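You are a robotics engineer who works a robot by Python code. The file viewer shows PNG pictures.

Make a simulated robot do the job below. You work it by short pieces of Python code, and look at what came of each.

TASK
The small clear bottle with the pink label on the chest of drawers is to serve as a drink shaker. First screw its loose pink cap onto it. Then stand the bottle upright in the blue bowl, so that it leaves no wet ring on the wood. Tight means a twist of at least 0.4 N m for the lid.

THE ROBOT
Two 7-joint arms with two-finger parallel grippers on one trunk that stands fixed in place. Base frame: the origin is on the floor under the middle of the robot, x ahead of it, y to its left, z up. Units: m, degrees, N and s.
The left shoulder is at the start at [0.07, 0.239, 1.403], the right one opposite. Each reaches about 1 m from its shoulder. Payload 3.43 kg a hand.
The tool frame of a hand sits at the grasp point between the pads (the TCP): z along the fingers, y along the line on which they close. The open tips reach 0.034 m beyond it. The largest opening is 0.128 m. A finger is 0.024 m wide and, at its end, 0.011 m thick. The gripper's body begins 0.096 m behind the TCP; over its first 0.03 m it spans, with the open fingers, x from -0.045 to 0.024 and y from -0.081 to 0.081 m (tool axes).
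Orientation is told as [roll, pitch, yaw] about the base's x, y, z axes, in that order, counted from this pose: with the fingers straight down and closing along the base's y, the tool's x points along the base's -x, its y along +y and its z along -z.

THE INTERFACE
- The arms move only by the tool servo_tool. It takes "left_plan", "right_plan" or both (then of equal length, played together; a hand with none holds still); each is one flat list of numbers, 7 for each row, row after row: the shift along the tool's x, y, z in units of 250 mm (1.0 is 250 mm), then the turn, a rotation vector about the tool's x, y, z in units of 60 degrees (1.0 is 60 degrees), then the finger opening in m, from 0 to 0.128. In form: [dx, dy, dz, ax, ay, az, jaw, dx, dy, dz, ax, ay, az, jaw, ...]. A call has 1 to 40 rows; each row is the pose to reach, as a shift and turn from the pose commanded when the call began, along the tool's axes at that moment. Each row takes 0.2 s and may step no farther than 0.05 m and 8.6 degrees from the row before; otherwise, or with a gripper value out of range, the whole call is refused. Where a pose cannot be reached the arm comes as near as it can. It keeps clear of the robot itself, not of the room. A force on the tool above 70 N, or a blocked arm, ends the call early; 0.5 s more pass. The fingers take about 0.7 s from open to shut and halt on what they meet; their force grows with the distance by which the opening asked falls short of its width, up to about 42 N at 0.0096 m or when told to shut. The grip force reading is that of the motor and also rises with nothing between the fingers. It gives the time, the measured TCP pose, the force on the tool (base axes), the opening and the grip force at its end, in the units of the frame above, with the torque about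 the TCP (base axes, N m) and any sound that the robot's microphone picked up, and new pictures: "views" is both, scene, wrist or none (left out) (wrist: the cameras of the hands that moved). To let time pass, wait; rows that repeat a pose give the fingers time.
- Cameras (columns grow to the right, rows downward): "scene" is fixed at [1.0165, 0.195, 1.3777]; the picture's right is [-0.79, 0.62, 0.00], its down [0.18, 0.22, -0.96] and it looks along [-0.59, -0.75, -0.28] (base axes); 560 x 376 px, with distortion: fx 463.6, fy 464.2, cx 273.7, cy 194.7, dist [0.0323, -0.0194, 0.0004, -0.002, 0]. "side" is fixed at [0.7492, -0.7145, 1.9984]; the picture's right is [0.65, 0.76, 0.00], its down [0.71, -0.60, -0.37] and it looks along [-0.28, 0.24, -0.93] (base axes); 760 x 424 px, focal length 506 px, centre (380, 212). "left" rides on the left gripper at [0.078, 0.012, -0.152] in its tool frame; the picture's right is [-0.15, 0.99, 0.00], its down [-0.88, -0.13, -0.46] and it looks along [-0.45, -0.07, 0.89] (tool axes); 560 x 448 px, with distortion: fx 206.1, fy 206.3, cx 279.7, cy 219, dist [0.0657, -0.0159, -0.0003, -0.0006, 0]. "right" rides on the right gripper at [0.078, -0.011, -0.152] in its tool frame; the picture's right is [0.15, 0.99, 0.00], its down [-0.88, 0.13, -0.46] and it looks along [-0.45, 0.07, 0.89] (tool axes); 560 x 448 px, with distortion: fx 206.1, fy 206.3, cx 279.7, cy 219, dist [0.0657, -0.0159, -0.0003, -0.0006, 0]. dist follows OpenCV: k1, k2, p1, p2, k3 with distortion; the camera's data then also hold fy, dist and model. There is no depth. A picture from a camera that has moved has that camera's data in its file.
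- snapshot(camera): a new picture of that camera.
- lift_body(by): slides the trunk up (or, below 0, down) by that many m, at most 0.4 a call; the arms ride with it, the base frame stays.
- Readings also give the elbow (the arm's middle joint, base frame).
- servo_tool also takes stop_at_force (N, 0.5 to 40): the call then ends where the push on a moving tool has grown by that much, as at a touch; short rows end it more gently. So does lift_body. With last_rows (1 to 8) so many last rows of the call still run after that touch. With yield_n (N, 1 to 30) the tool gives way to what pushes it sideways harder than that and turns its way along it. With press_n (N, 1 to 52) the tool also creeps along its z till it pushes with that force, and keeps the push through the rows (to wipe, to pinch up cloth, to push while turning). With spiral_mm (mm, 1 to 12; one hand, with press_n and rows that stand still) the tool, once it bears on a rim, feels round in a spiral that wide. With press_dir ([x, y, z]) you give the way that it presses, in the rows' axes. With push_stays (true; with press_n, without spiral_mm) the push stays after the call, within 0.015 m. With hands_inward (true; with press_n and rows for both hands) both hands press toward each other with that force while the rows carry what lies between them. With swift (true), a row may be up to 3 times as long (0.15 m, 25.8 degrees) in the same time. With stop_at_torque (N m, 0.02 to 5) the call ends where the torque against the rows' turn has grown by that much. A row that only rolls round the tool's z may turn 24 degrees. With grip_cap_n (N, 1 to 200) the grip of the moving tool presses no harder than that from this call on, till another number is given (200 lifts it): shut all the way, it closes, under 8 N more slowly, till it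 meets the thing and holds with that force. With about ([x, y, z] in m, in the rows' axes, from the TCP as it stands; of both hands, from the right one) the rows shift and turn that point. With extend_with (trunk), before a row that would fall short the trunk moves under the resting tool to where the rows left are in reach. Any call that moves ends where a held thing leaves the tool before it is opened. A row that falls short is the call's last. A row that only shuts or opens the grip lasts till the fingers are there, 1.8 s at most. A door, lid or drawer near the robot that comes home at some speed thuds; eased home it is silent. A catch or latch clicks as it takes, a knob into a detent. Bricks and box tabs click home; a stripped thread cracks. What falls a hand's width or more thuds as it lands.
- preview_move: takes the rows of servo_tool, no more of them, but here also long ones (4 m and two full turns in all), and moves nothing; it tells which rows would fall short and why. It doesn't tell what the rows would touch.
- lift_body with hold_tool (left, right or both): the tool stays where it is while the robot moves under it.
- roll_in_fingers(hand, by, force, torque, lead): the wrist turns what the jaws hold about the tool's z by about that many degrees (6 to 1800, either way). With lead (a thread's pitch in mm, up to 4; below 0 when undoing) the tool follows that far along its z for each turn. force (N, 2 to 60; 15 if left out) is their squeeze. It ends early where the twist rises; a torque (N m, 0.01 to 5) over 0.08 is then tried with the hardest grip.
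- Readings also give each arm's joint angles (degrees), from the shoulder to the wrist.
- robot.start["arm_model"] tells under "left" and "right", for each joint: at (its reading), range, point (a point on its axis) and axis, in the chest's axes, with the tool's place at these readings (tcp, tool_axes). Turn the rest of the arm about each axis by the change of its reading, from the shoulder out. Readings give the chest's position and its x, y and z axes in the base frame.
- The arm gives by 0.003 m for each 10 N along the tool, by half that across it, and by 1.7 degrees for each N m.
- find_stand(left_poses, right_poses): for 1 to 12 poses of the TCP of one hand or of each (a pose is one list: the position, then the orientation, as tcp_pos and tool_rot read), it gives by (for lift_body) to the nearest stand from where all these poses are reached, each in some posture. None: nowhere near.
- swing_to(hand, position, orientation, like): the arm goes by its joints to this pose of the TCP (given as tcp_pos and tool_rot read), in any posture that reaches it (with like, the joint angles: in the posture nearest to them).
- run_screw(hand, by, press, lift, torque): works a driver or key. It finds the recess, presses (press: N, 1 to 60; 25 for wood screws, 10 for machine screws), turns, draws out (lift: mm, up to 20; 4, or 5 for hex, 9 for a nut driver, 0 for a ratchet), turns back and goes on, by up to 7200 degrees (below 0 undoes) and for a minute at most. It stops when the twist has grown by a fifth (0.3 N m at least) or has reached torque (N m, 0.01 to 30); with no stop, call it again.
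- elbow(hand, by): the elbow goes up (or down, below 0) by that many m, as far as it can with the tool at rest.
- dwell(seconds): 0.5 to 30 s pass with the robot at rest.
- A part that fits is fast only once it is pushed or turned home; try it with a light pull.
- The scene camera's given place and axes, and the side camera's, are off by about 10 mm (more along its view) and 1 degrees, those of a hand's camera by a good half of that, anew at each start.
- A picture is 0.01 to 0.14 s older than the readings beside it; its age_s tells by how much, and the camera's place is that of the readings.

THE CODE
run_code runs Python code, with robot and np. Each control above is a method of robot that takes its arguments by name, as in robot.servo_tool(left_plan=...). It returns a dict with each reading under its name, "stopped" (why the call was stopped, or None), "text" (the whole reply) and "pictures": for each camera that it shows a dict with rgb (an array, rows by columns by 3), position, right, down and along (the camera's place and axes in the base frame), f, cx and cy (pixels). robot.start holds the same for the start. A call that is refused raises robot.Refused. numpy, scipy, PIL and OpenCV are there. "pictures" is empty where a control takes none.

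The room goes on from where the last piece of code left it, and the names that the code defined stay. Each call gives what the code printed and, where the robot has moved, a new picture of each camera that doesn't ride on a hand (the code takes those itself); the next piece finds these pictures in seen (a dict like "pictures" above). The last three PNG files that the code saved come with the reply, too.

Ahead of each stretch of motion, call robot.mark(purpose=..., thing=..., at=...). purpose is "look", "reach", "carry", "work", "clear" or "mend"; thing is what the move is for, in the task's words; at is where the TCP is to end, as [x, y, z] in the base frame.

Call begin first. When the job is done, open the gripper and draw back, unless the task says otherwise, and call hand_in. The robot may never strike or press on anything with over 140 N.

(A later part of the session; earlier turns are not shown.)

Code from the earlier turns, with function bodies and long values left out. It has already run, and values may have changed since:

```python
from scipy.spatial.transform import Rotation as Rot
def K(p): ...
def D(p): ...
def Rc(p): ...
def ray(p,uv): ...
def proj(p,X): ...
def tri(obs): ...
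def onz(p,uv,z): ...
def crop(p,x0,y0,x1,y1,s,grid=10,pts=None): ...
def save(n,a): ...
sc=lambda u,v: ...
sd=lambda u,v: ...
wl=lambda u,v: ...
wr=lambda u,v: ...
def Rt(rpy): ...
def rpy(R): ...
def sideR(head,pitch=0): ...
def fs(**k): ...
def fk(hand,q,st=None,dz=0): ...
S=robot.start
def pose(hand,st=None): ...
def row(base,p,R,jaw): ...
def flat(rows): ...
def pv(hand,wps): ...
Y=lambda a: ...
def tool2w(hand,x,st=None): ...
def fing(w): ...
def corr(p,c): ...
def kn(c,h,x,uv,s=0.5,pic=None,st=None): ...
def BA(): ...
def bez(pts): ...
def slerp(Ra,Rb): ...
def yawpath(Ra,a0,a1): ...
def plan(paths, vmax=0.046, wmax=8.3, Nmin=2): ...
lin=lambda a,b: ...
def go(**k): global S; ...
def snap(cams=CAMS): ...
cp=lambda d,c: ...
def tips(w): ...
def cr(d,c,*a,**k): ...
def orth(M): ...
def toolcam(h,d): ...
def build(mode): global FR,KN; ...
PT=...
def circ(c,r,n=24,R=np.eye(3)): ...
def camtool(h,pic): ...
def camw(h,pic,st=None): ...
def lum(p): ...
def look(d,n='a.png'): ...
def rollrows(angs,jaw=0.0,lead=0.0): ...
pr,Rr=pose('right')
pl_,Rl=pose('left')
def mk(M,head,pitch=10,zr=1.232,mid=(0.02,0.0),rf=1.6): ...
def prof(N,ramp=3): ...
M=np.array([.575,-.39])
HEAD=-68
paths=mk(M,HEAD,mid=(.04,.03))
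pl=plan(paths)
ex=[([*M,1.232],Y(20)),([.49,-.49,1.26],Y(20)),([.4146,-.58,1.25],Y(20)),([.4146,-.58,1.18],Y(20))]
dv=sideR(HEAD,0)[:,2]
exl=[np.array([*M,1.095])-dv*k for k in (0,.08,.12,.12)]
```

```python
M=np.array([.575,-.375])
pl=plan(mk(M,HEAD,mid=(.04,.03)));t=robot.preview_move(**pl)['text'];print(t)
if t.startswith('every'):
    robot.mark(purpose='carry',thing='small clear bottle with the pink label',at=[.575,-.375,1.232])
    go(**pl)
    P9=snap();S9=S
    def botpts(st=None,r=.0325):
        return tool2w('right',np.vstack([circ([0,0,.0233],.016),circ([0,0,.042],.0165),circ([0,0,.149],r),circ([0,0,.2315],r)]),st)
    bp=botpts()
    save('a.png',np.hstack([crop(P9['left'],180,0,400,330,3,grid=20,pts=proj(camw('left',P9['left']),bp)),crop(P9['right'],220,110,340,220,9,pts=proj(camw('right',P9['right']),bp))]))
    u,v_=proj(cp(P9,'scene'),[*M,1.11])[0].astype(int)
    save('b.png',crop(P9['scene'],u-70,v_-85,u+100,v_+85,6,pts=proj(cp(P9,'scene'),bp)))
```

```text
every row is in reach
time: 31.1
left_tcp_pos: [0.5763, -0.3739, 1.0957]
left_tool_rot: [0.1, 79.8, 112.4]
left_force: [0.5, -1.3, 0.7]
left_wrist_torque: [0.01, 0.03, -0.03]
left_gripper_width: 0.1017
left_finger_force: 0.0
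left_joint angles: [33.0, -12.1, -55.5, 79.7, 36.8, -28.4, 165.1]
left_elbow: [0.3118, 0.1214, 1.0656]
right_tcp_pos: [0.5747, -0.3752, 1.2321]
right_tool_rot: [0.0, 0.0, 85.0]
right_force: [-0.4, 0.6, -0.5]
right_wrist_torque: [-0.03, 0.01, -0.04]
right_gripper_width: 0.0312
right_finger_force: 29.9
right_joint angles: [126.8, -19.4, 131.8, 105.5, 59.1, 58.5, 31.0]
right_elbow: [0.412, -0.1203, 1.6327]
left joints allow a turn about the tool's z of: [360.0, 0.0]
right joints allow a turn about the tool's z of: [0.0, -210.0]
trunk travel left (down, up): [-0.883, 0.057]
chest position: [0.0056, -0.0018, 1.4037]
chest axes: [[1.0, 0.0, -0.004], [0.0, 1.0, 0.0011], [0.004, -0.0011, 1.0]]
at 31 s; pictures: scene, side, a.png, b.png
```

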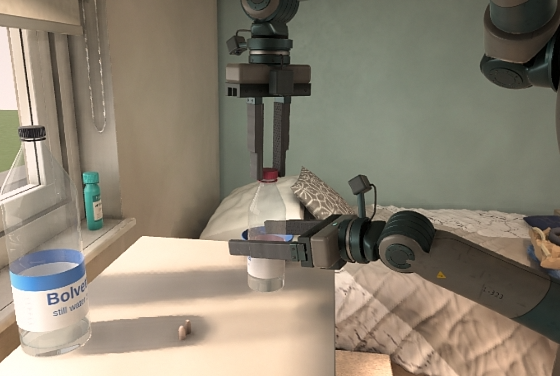

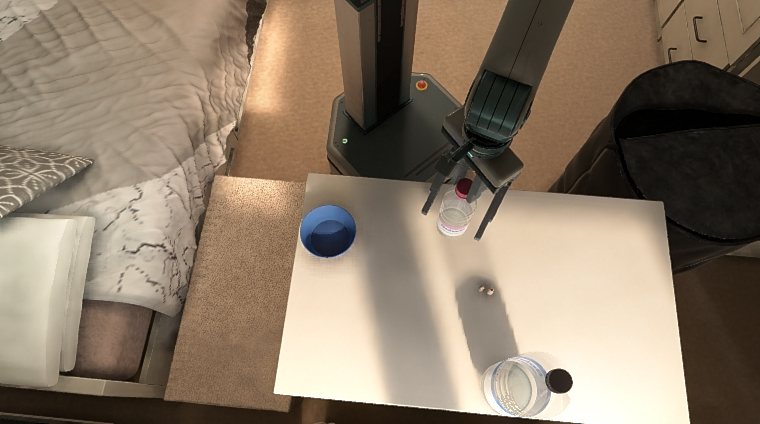

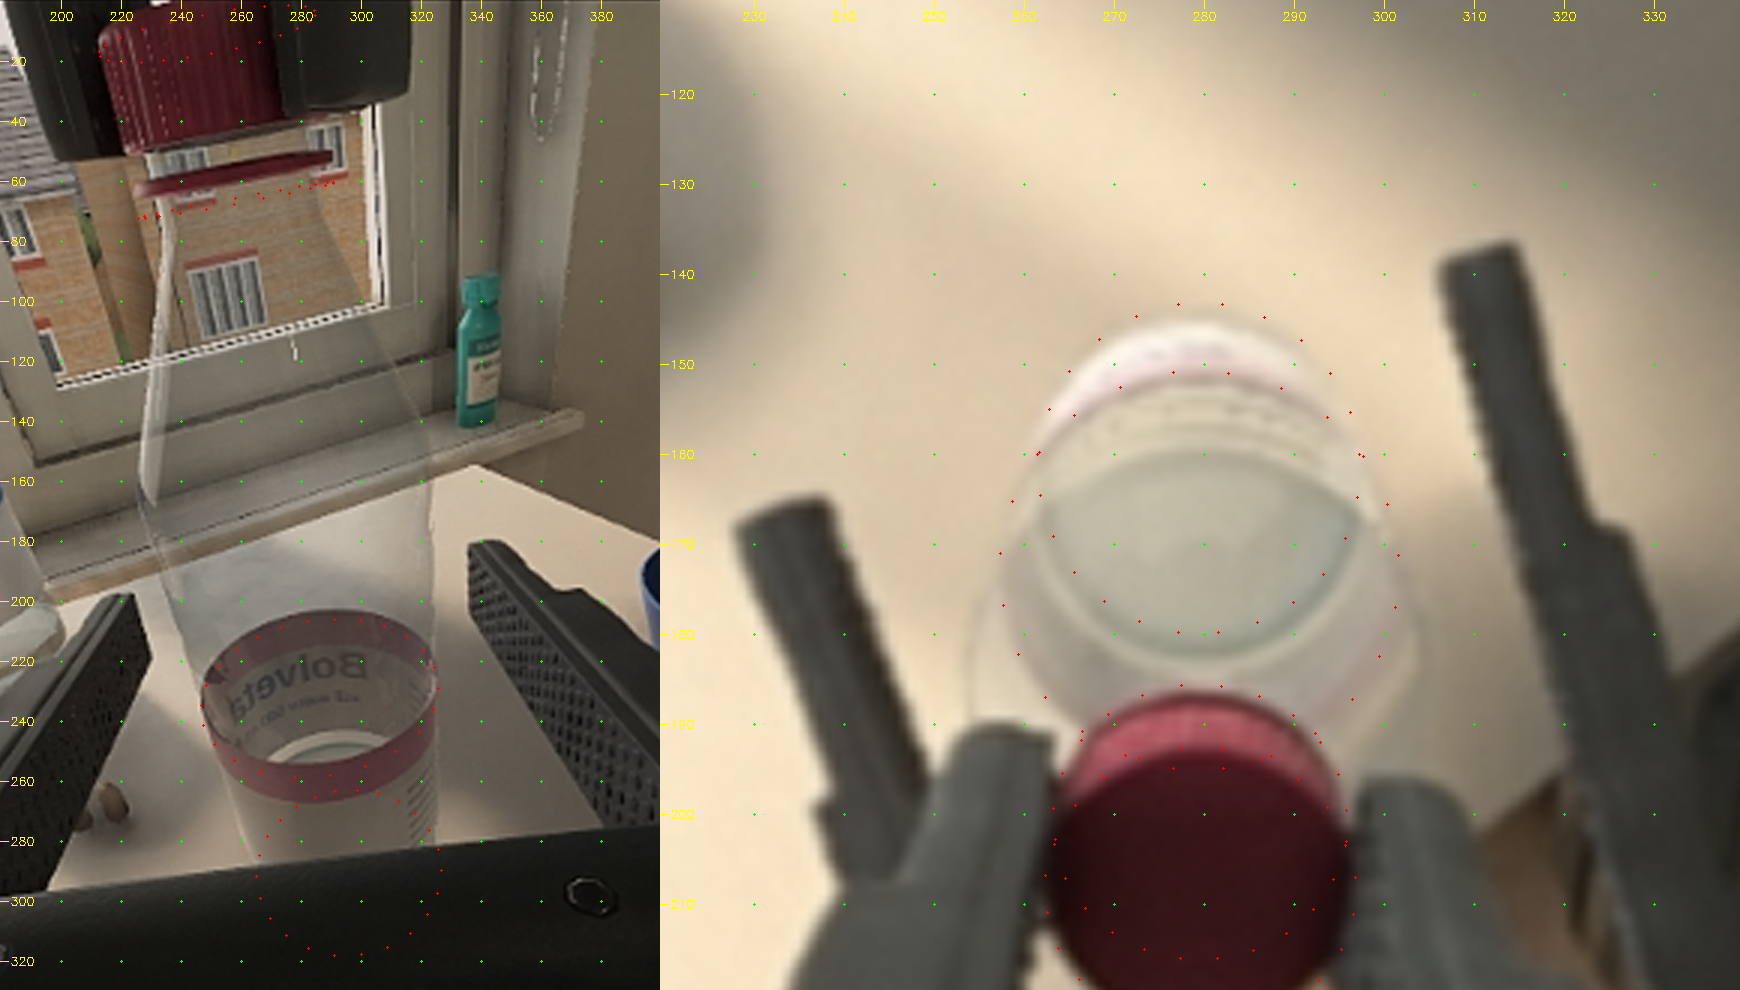

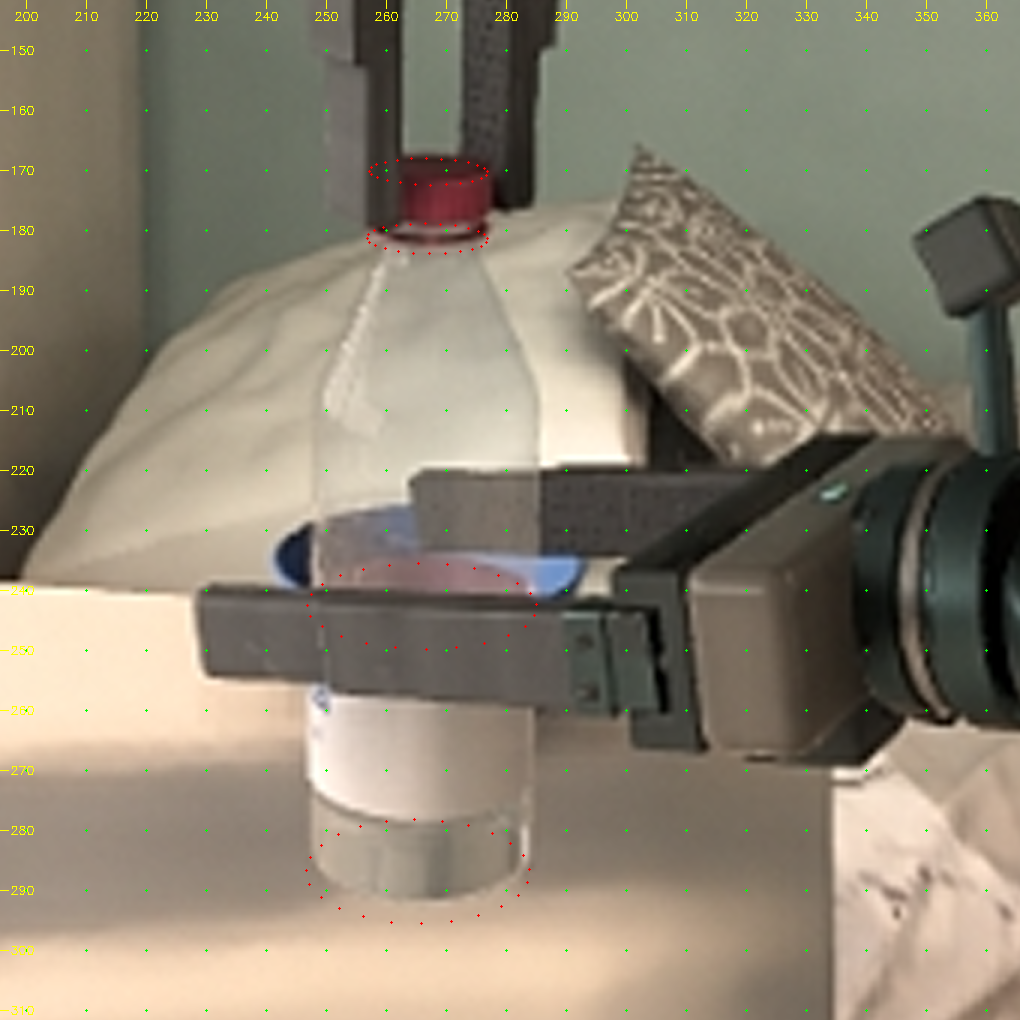

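```python
pr,Rr=pose('right');pl_,Rl=pose('left')
bc=pr+Rr[:,2]*0.137
print('bottle in left tool by readings',Rl.T@(bc-pl_))
cw=camw('left',P9['left'])
a=onz(cw,(246.7,236),1.087);b=onz(cw,(325.5,227),1.087);print('by left cam',Rl.T@((a+b)/2-pl_),np.linalg.norm(a-b))
cw=camw('right',P9['right'])
print('left tips in right cam',proj(cw,tool2w('left',tips(.1017))))
print(robot.preview_move(right_plan=rollrows(np.arange(2,81,2)))['text'])
for dx,dy,dz in [(0.01,0,0),(0.02,0,0),(0.01,-0.01,0),(0.02,-0.01,0),(0,0,-.02)]:
    rows=[row((pr,Rr),pr+[dx,dy,dz],Rr@Rot.from_euler('z',a,degrees=True).as_matrix(),0) for a in np.arange(0,79,2)]
    print(dx,dy,dz,robot.preview_move(right_plan=flat(rows))['text'][:300])
```

```text
bottle in left tool by readings [-0.00048565  0.00197346  0.00069253]
by left cam [-0.00996022  0.0022028  -0.0062237 ] 0.062118757600596895
left tips in right cam [[238.29642206 165.17730912]
 [233.9829328  165.97772395]
 [305.41318872 140.3256922 ]
 [306.52733572 139.09364794]]
every row is in reach
0.01 0 0 every row is in reach
0.02 0 0 every row is in reach
0.01 -0.01 0 every row is in reach
0.02 -0.01 0 every row is in reach
0 0 -0.02 every row is in reach
at 31 s; pictures: scene, side
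```

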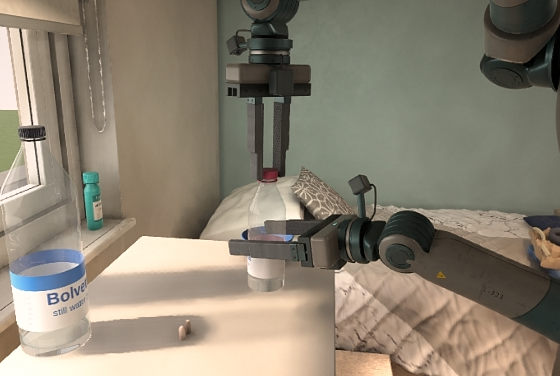

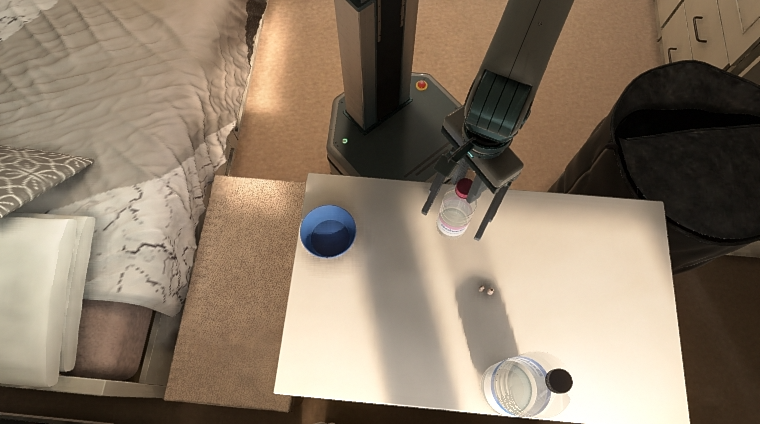

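```python
robot.mark(purpose='reach',thing='small clear bottle with the pink label',at=[.5745,-.3747,1.0957])
d=[0,0.002/.25,0,0,0,0]
go(left_plan=d+[0.08]+d+[0.0],grip_cap_n=24)
P10=snap();S10=S
def look2(d,n='a.png'):
    save(n,np.hstack([crop(d['left'],180,0,400,330,3,grid=0),crop(d['right'],220,120,340,230,9,grid=0)]))
look2(P10)
```

```text
time: 33.1
left_tcp_pos: [0.5744, -0.3735, 1.0956]
left_tool_rot: [-0.6, 79.7, 111.5]
left_force: [-0.2, 0.6, 0.4]
left_wrist_torque: [-0.06, -0.03, -0.03]
left_gripper_width: 0.0622
left_finger_force: 21.0
left_joint angles: [32.6, -12.2, -55.3, 80.1, 36.3, -28.7, 165.0]
left_elbow: [0.3076, 0.1234, 1.0668]
right_tcp_pos: [0.5748, -0.3752, 1.2323]
right_tool_rot: [0.0, 0.0, 85.0]
right_force: [0.6, -0.9, -0.5]
right_wrist_torque: [0.0, -0.01, -0.02]
right_gripper_width: 0.0312
right_finger_force: 29.8
right_joint angles: [126.8, -19.4, 131.8, 105.5, 59.1, 58.5, 31.0]
right_elbow: [0.412, -0.1203, 1.6327]
left joints allow a turn about the tool's z of: [360.0, 0.0]
trunk travel left (down, up): [-0.883, 0.057]
chest position: [0.0056, -0.0018, 1.4037]
chest axes: [[1.0, 0.0, -0.004], [0.0, 1.0, 0.0011], [0.004, -0.0011, 1.0]]
at 33 s; pictures: scene, side, a.png
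```

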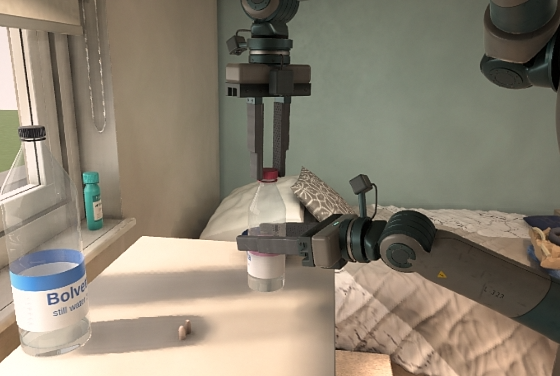

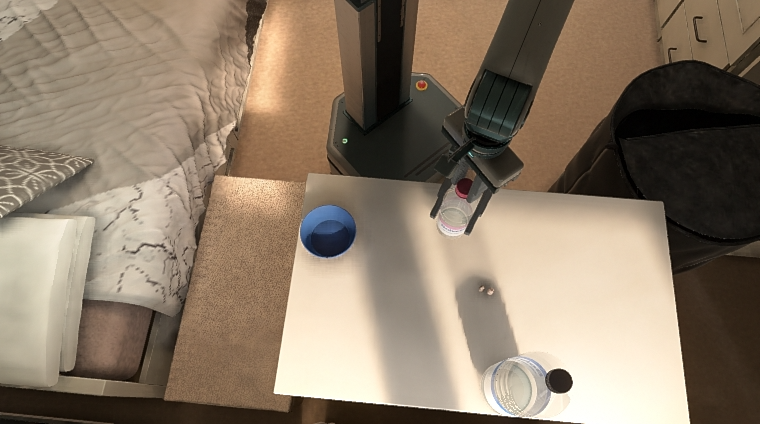

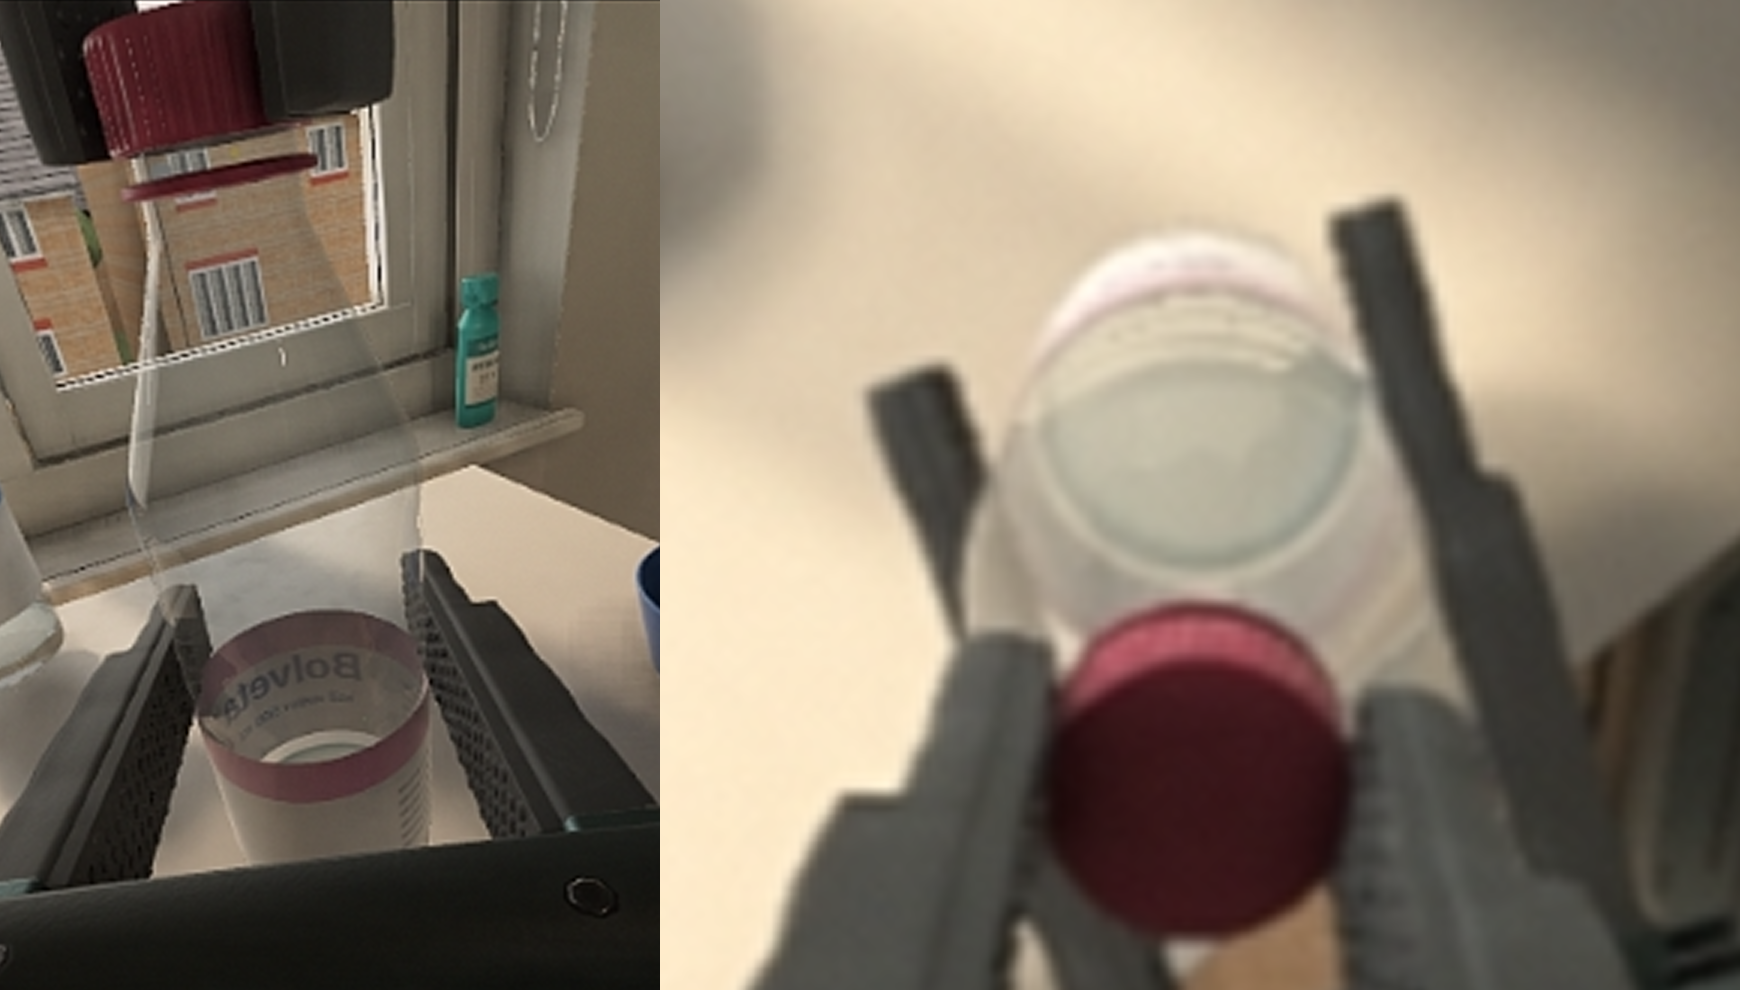

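```python
robot.mark(purpose='work',thing='pink cap',at=[.575,-.375,1.232])
go(right_plan=rollrows(np.arange(0,79,2),lead=0.0025),stop_at_torque=0.5,grip_cap_n=200)
P11=snap();S11=S
look2(P11)
```

```text
time: 36.8
left_tcp_pos: [0.5732, -0.3764, 1.0962]
left_tool_rot: [0.0, 79.8, 111.3]
left_force: [0.0, -0.2, -0.6]
left_wrist_torque: [0.03, -0.01, -0.04]
left_gripper_width: 0.0623
left_finger_force: 21.2
left_joint angles: [33.5, -11.8, -56.0, 79.9, 38.2, -28.5, 164.4]
left_elbow: [0.3151, 0.1268, 1.0673]
right_tcp_pos: [0.5741, -0.3753, 1.2344]
right_tool_rot: [0.1, 0.0, 72.7]
right_force: [-0.1, 0.3, -0.7]
right_wrist_torque: [-0.03, 0.01, 0.08]
right_gripper_width: 0.0312
right_finger_force: 41.6
right_joint angles: [127.1, -19.2, 132.1, 105.3, 58.5, 58.4, 43.6]
right_elbow: [0.4116, -0.1222, 1.6348]
right joints allow a turn about the tool's z of: [0.0, -220.0]
trunk travel left (down, up): [-0.883, 0.057]
chest position: [0.0056, -0.0018, 1.4033]
chest axes: [[1.0, 0.0, -0.0041], [0.0, 1.0, 0.0011], [0.0041, -0.0011, 1.0]]
stopped in row 9 (right hand): the torque grew by the amount asked; the commanded pose is now the measured one
at 37 s; pictures: scene, side, a.png
```

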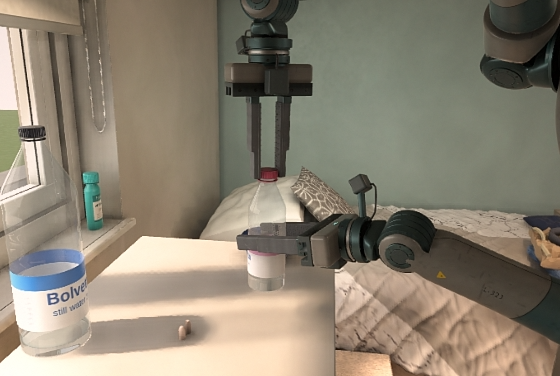

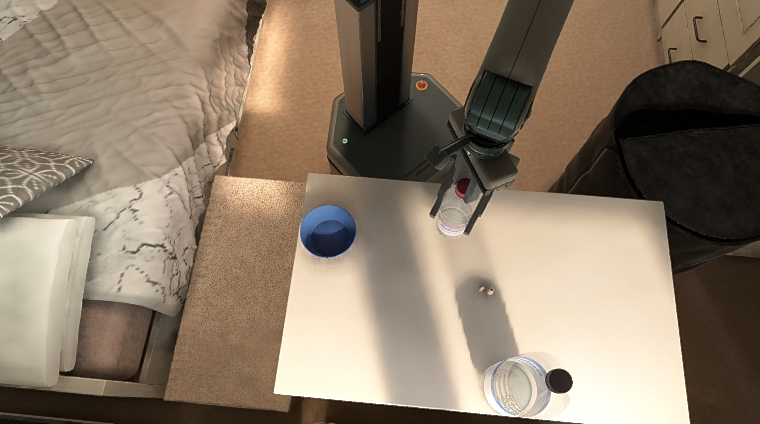

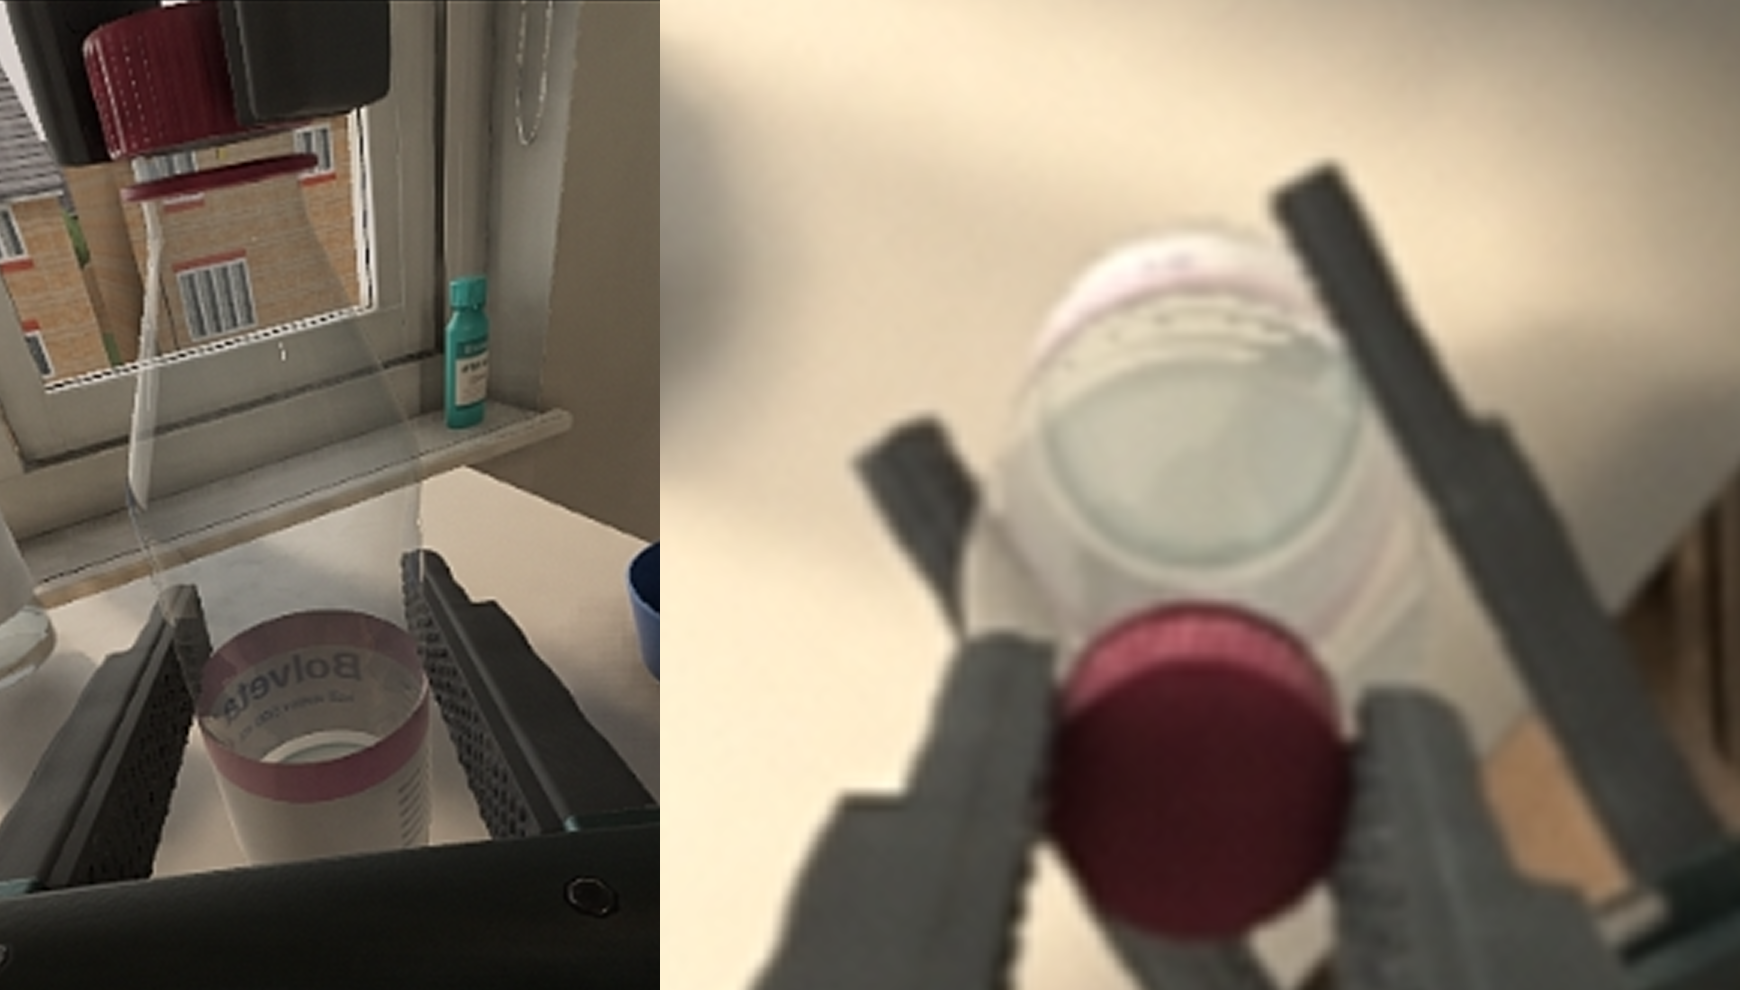

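```python
go(right_plan=rollrows([1.0,2.0,2.0,2.0,2.0]))
P12=snap();S12=S
save('a.png',np.hstack([crop(d['left'],190,0,320,90,5,grid=0) for d in (P10,P11,P12)]))
```

```text
time: 37.9
left_tcp_pos: [0.5731, -0.3762, 1.0958]
left_tool_rot: [1.1, 79.7, 111.4]
left_force: [0.6, 0.9, 0.8]
left_mean force: [0.66, 0.4, 0.2]
left_wrist_torque: [-0.03, 0.07, -0.55]
left_gripper_width: 0.0623
left_finger_force: 20.5
left_joint angles: [34.4, -11.2, -56.8, 79.6, 40.4, -28.1, 163.8]
left_elbow: [0.3184, 0.1312, 1.0699]
right_tcp_pos: [0.5745, -0.3751, 1.234]
right_tool_rot: [0.2, 0.0, 71.2]
right_force: [-1.3, -0.7, -1.0]
right_mean force: [-0.53, -0.4, -1.65]
right_wrist_torque: [0.0, 0.02, 0.53]
right_gripper_width: 0.0312
right_finger_force: 41.5
right_joint angles: [126.7, -19.4, 131.7, 105.1, 58.7, 58.8, 45.1]
right_elbow: [0.4133, -0.1202, 1.6328]
right joints allow a turn about the tool's z of: [0.0, -230.0]
trunk travel left (down, up): [-0.883, 0.057]
chest position: [0.0056, -0.0018, 1.4033]
chest axes: [[1.0, 0.0, -0.0041], [0.0, 1.0, 0.0011], [0.0041, -0.0011, 1.0]]
at 38 s; pictures: scene, side, a.png
```

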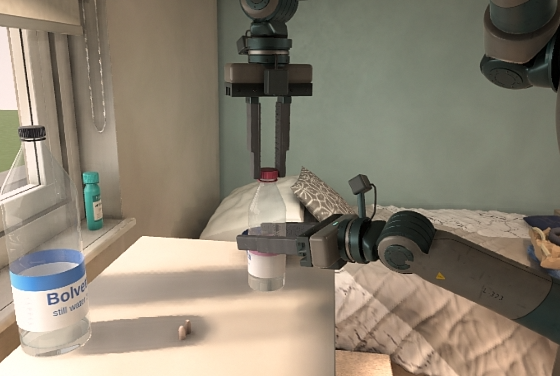

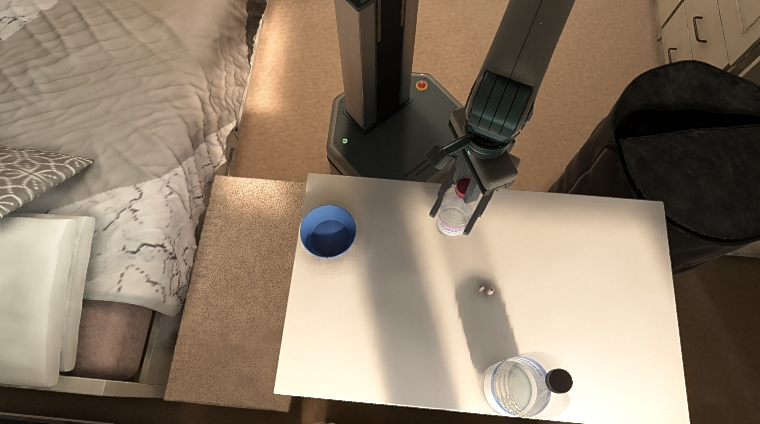

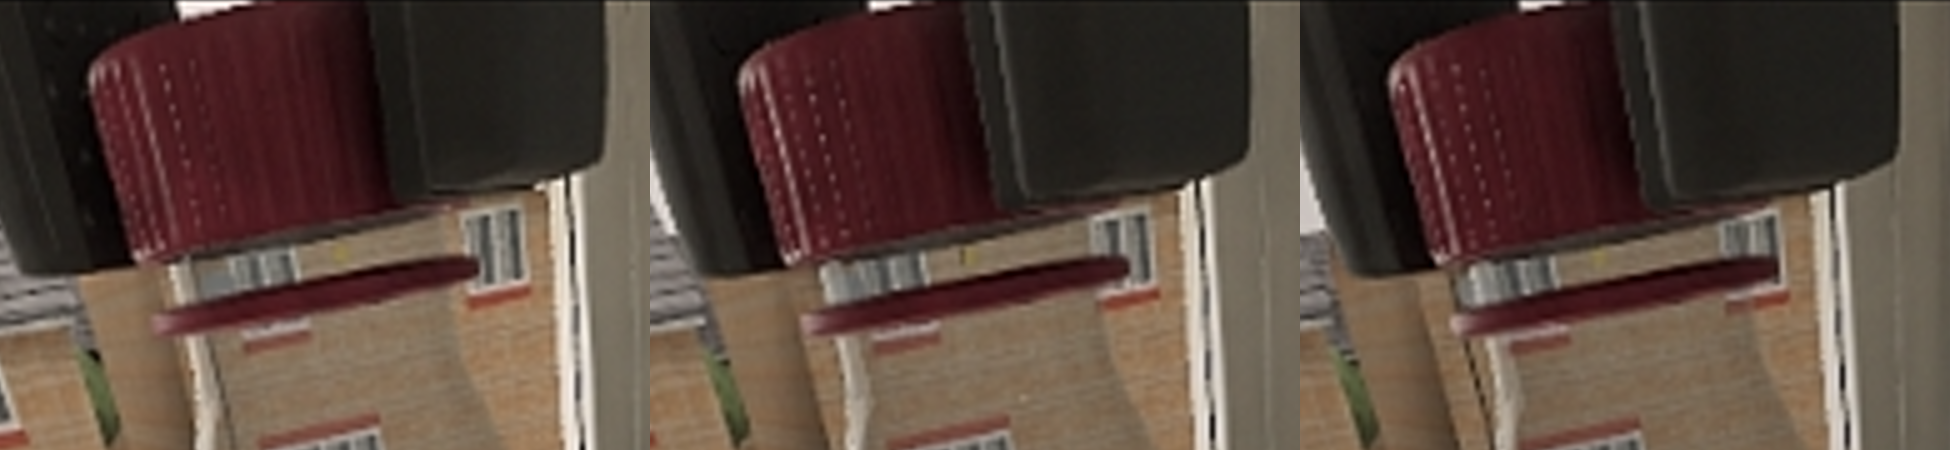

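```python
pr,Rr=pose('right');pl_,Rl=pose('left')
BW=PT['bowl'][:2].copy();print(BW)
tgt=np.array([*BW,1.205])
fp=bez([pr,pr+[0.01,-0.07,0.01],[0.45,-0.55,1.29],[*BW,1.30],[*BW,1.26],tgt])
dv=sideR(HEAD,0)[:,2]
lend=pl_-dv*0.13
fl=lambda s:pl_+(lend-pl_)*(1-(1-min(1,s/0.6))**2)
paths={'right':(fp,yawpath(Rr,71,71),lin(0,0)),'left':(fl,lambda s:Rl,lin(.11,.11))}
pl=plan(paths,vmax=0.035)
for s in np.linspace(0,1,21):
    p=fp(s);b=Rl.T@(np.array([*p[:2],1.095])-fl(s))
    print(round(s,2),'dist bowl',round(np.linalg.norm(p[:2]-BW),3),'bottom',round(p[2]-.2315,3),'in left',np.round(b[1:],3),'clear',round(np.hypot(max(0,.055-abs(b[1])),max(0,b[2]-.036))-.0315,3))
print(len(pl['left_plan'])/7,robot.preview_move(**pl)['text'])
```

```text
[ 0.41456756 -0.58025743]
0.0 dist bowl 0.26 bottom 1.002 in left [-0.002 -0.   ] clear 0.022
0.05 dist bowl 0.245 bottom 1.006 in left [0.005 0.037] clear 0.019
0.1 dist bowl 0.227 bottom 1.01 in left [0.017 0.071] clear 0.02
0.15 dist bowl 0.205 bottom 1.016 in left [0.033 0.102] clear 0.038
0.2 dist bowl 0.182 bottom 1.022 in left [0.051 0.131] clear 0.063
0.25 dist bowl 0.159 bottom 1.027 in left [0.071 0.156] clear 0.089
0.3 dist bowl 0.136 bottom 1.033 in left [0.092 0.179] clear 0.111
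0.35 dist bowl 0.113 bottom 1.038 in left [0.112 0.198] clear 0.131
0.4 dist bowl 0.092 bottom 1.041 in left [0.13  0.215] clear 0.147
0.45 dist bowl 0.073 bottom 1.044 in left [0.148 0.228] clear 0.161
0.5 dist bowl 0.056 bottom 1.045 in left [0.163 0.239] clear 0.172
0.55 dist bowl 0.042 bottom 1.045 in left [0.176 0.247] clear 0.179
0.6 dist bowl 0.03 bottom 1.043 in left [0.188 0.252] clear 0.185
0.65 dist bowl 0.02 bottom 1.04 in left [0.197 0.255] clear 0.188
0.7 dist bowl 0.013 bottom 1.035 in left [0.204 0.258] clear 0.19
0.75 dist bowl 0.008 bottom 1.028 in left [0.209 0.26 ] clear 0.192
0.8 dist bowl 0.004 bottom 1.02 in left [0.212 0.261] clear 0.193
0.85 dist bowl 0.002 bottom 1.01 in left [0.214 0.262] clear 0.194
0.9 dist bowl 0.0 bottom 0.999 in left [0.215 0.262] clear 0.195
0.95 dist bowl 0.0 bottom 0.987 in left [0.216 0.262] clear 0.195
1.0 dist bowl 0.0 bottom 0.974 in left [0.216 0.262] clear 0.195
17.0 every row is in reach
at 38 s; pictures: scene, side
```

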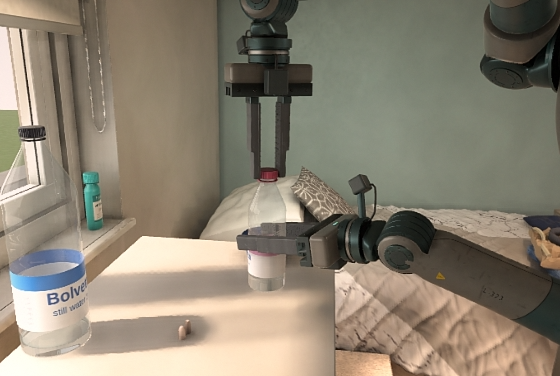

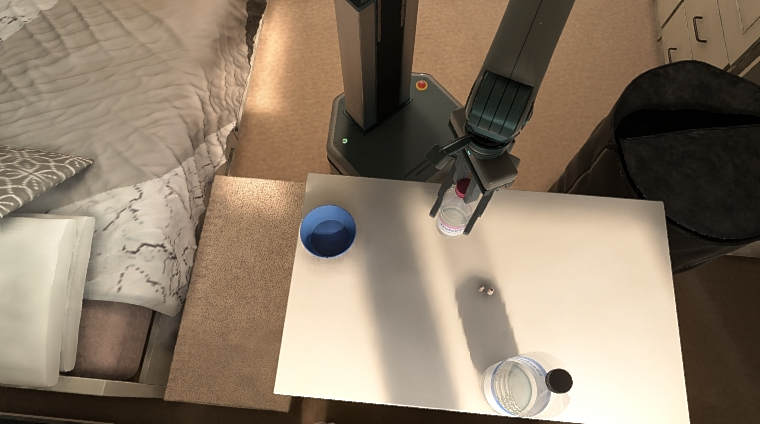

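```python
robot.mark(purpose='clear',thing='small clear bottle with the pink label',at=[float(x) for x in pl_])
go(left_plan=[0,0,0,0,0,0,0.11])
assert S['left_gripper_width']>0.1 and S['right_gripper_width']>0.029
pr,Rr=pose('right');pl_,Rl=pose('left')
fp=bez([pr,pr+[0.01,-0.07,0.01],[0.45,-0.55,1.29],[*BW,1.30],[*BW,1.26],tgt]);lend=pl_-dv*0.13
pl=plan({'right':(fp,yawpath(Rr,70,70),lin(0,0)),'left':(fl,lambda s:Rl,lin(.11,.11))},vmax=0.035)
robot.mark(purpose='carry',thing='small clear bottle with the pink label',at=[*map(float,BW),1.184])
go(**pl)
P13=snap();S13=S
bp=np.vstack([circ(PT['bowl'],.06,36),tool2w('right',circ([0,0,.2315],.029))])
def look3(d,n='a.png',pts=True):
    save(n,np.hstack([crop(d['right'],225,110,335,230,8,grid=0,pts=proj(camw('right',d['right']),bp) if pts else None),crop(d['scene'],225,150,310,270,8,grid=0,pts=proj(cp(d,'scene'),bp) if pts else None)]))
look3(P13)
save('b.png',crop(P13['side'],285,165,375,270,9,grid=0,pts=proj(cp(P13,'side'),bp)))
```

```text
time: 38.9
left_tcp_pos: [0.5736, -0.3748, 1.0955]
left_tool_rot: [0.2, 79.9, 111.6]
left_force: [0.7, -0.1, -0.6]
left_mean force: [0.45, 0.09, -0.01]
left_wrist_torque: [0.01, 0.0, -0.01]
left_gripper_width: 0.1099
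left_finger_force: 0.0
left_joint angles: [33.5, -11.7, -56.0, 79.8, 38.5, -28.3, 164.2]
left_elbow: [0.3153, 0.1262, 1.0683]
right_tcp_pos: [0.5737, -0.3752, 1.2344]
right_tool_rot: [0.0, 0.0, 70.4]
right_force: [-0.1, -0.4, -0.4]
right_mean force: [0.12, -0.19, -0.94]
right_wrist_torque: [0.04, -0.01, -0.02]
right_gripper_width: 0.0312
right_finger_force: 41.1
right_joint angles: [126.8, -19.6, 131.6, 105.5, 59.0, 58.6, 45.5]
right_elbow: [0.4129, -0.1206, 1.6321]
left joints allow a turn about the tool's z of: [360.0, 0.0]
trunk travel left (down, up): [-0.883, 0.057]
chest position: [0.0057, -0.0019, 1.4033]
chest axes: [[1.0, 0.0, -0.0041], [0.0, 1.0, 0.0011], [0.0041, -0.0011, 1.0]]
time: 42.6
left_tcp_pos: [0.526, -0.2545, 1.0953]
left_tool_rot: [0.1, 80.0, 111.3]
left_force: [-0.8, -0.1, 0.2]
left_wrist_torque: [-0.01, -0.03, 0.02]
left_gripper_width: 0.1099
left_finger_force: 0.0
left_joint angles: [17.7, -3.9, -42.8, 103.5, 41.6, -44.0, 152.4]
left_elbow: [0.2242, 0.1885, 1.0066]
right_tcp_pos: [0.4185, -0.5799, 1.2026]
right_tool_rot: [0.0, 0.0, 70.5]
right_force: [0.4, -0.8, -1.5]
right_wrist_torque: [0.0, 0.02, 0.01]
right_gripper_width: 0.0312
right_finger_force: 41.8
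right_joint angles: [131.3, 8.0, 123.7, 113.0, 54.9, 44.7, 16.5]
right_elbow: [0.4012, -0.3272, 1.6658]
left joints allow a turn about the tool's z of: [360.0, -10.0]
right joints allow a turn about the tool's z of: [170.0, -250.0]
trunk travel left (down, up): [-0.883, 0.057]
chest position: [0.0042, -0.0018, 1.4026]
chest axes: [[1.0, 0.0, -0.0034], [0.0, 1.0, 0.0017], [0.0034, -0.0017, 1.0]]
at 43 s; pictures: scene, side, a.png, b.png
```

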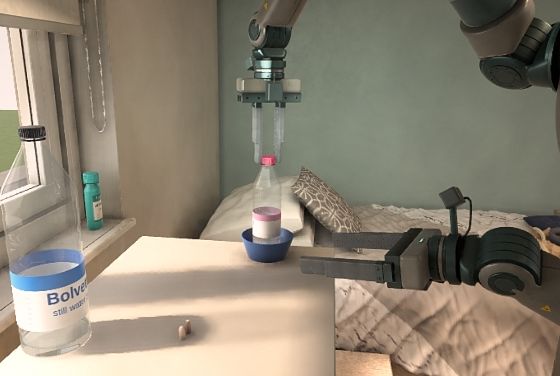

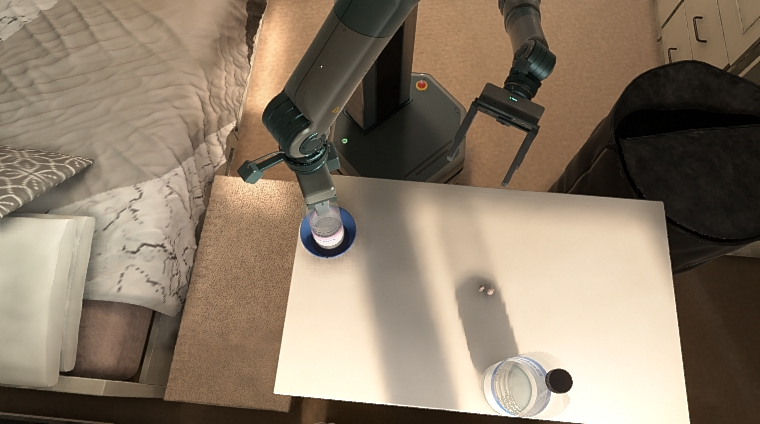

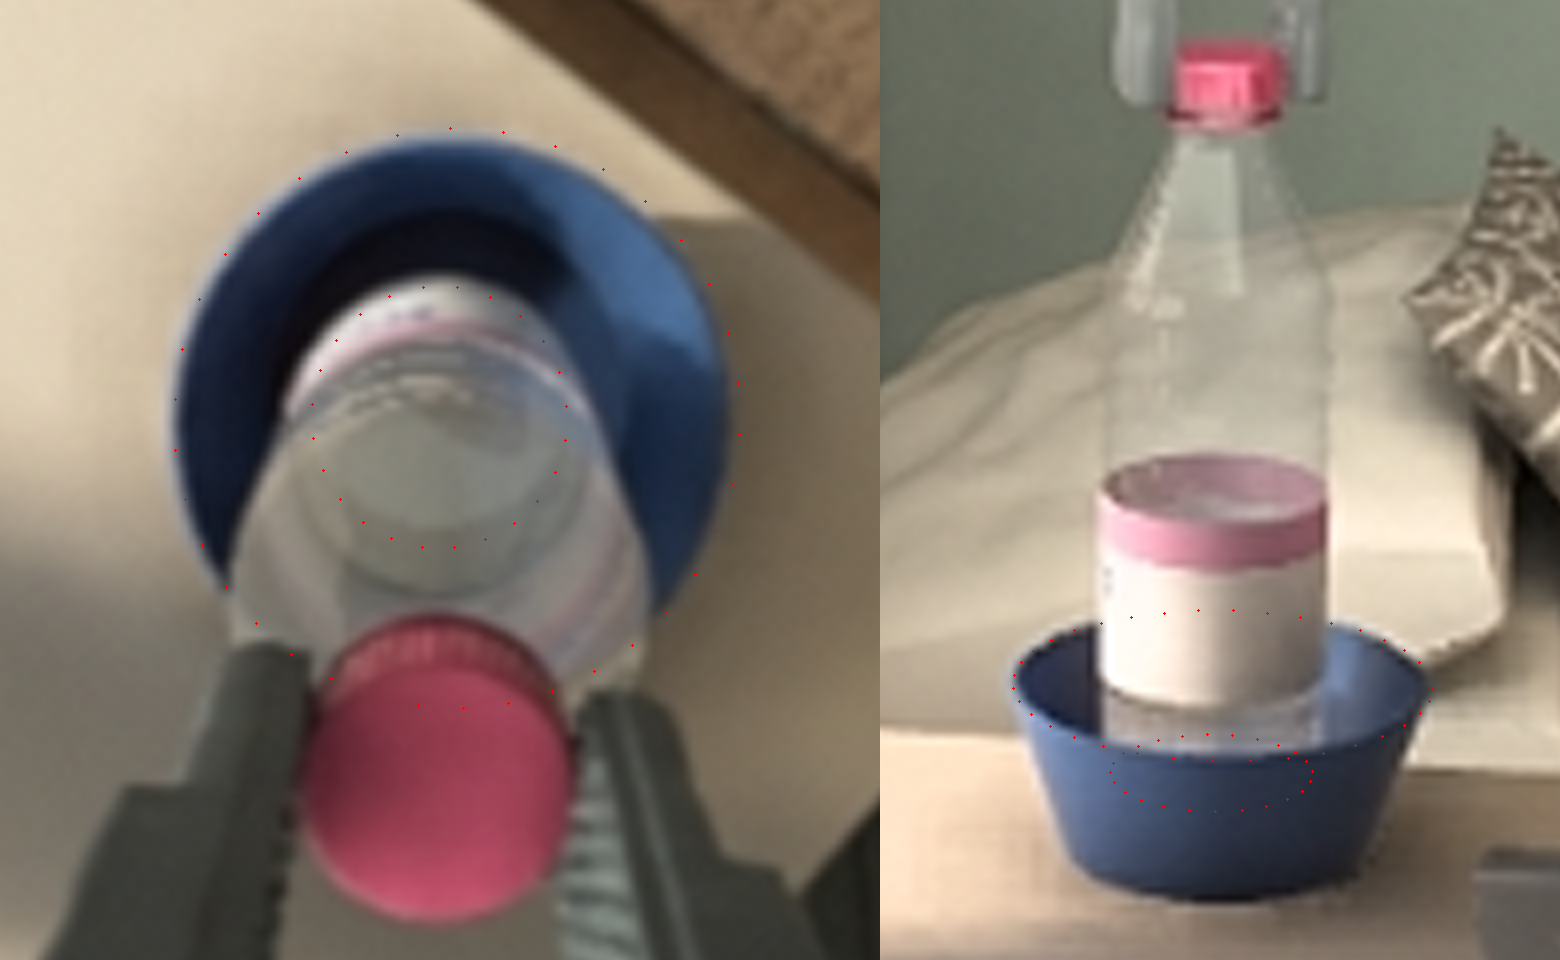

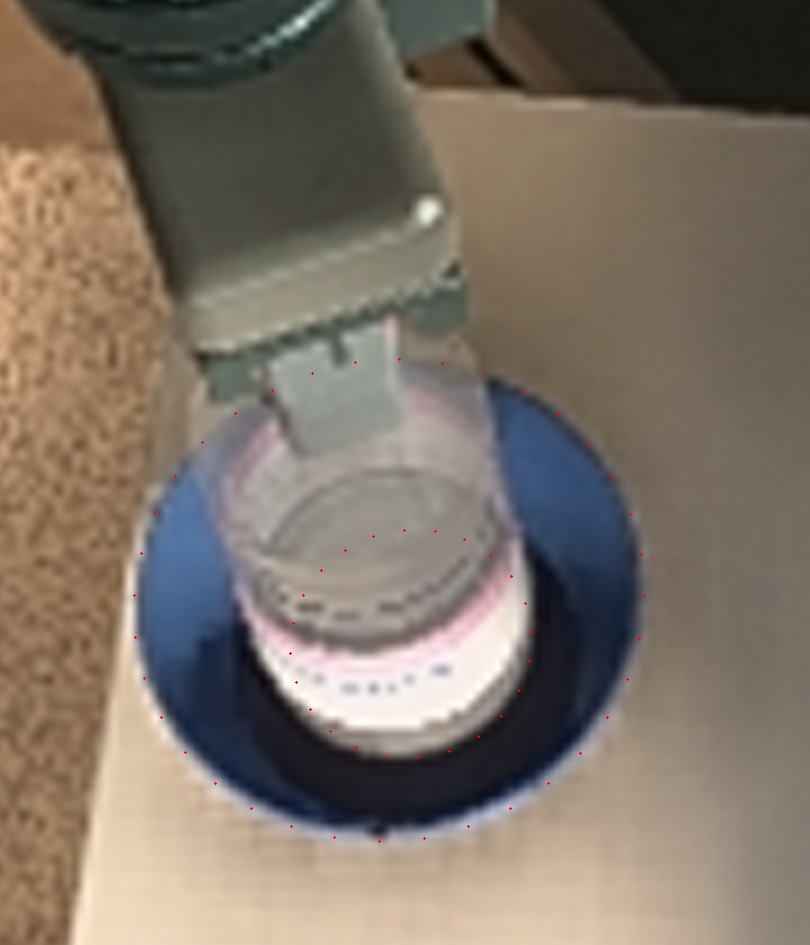

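```python
pr,Rr=pose('right')
BW=np.array([0.4158,-0.5803])
zs=[1.198,1.194,1.190]+list(np.arange(1.1885,1.174,-0.0015))
rows=[row((pr,Rr),[*(pr[:2]+(BW-pr[:2])*min(1,(i+1)/3)),zz],Rr,0) for i,zz in enumerate(zs)]
go(right_plan=flat(rows),stop_at_force=3)
P14=snap();S14=S
look3(P14,pts=False)
```

```text
time: 45.5
left_tcp_pos: [0.5261, -0.2548, 1.0949]
left_tool_rot: [0.2, 79.8, 111.3]
left_force: [-0.8, -0.5, 0.0]
left_wrist_torque: [0.0, 0.02, -0.01]
left_gripper_width: 0.1099
left_finger_force: 0.0
left_joint angles: [17.7, -4.0, -42.8, 103.5, 41.7, -44.0, 152.4]
left_elbow: [0.2242, 0.1885, 1.0066]
right_tcp_pos: [0.4134, -0.5822, 1.1813]
right_tool_rot: [0.0, 0.0, 70.5]
right_force: [0.9, -0.7, -1.0]
right_wrist_torque: [-0.02, 0.03, 0.02]
right_gripper_width: 0.0312
right_finger_force: 41.2
right_joint angles: [130.1, 9.8, 125.4, 113.6, 57.1, 42.0, 14.2]
right_elbow: [0.4007, -0.3402, 1.659]
right joints allow a turn about the tool's z of: [170.0, -250.0]
trunk travel left (down, up): [-0.884, 0.056]
chest position: [0.0043, -0.002, 1.4026]
chest axes: [[1.0, 0.0, -0.0035], [0.0, 1.0, 0.0019], [0.0035, -0.0019, 1.0]]
stopped in row 12 (right hand): the force on the tool changed by as much as was asked; the commanded pose now lies on the row's line, as far along as the tool got
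at 46 s; pictures: scene, side, a.png
```

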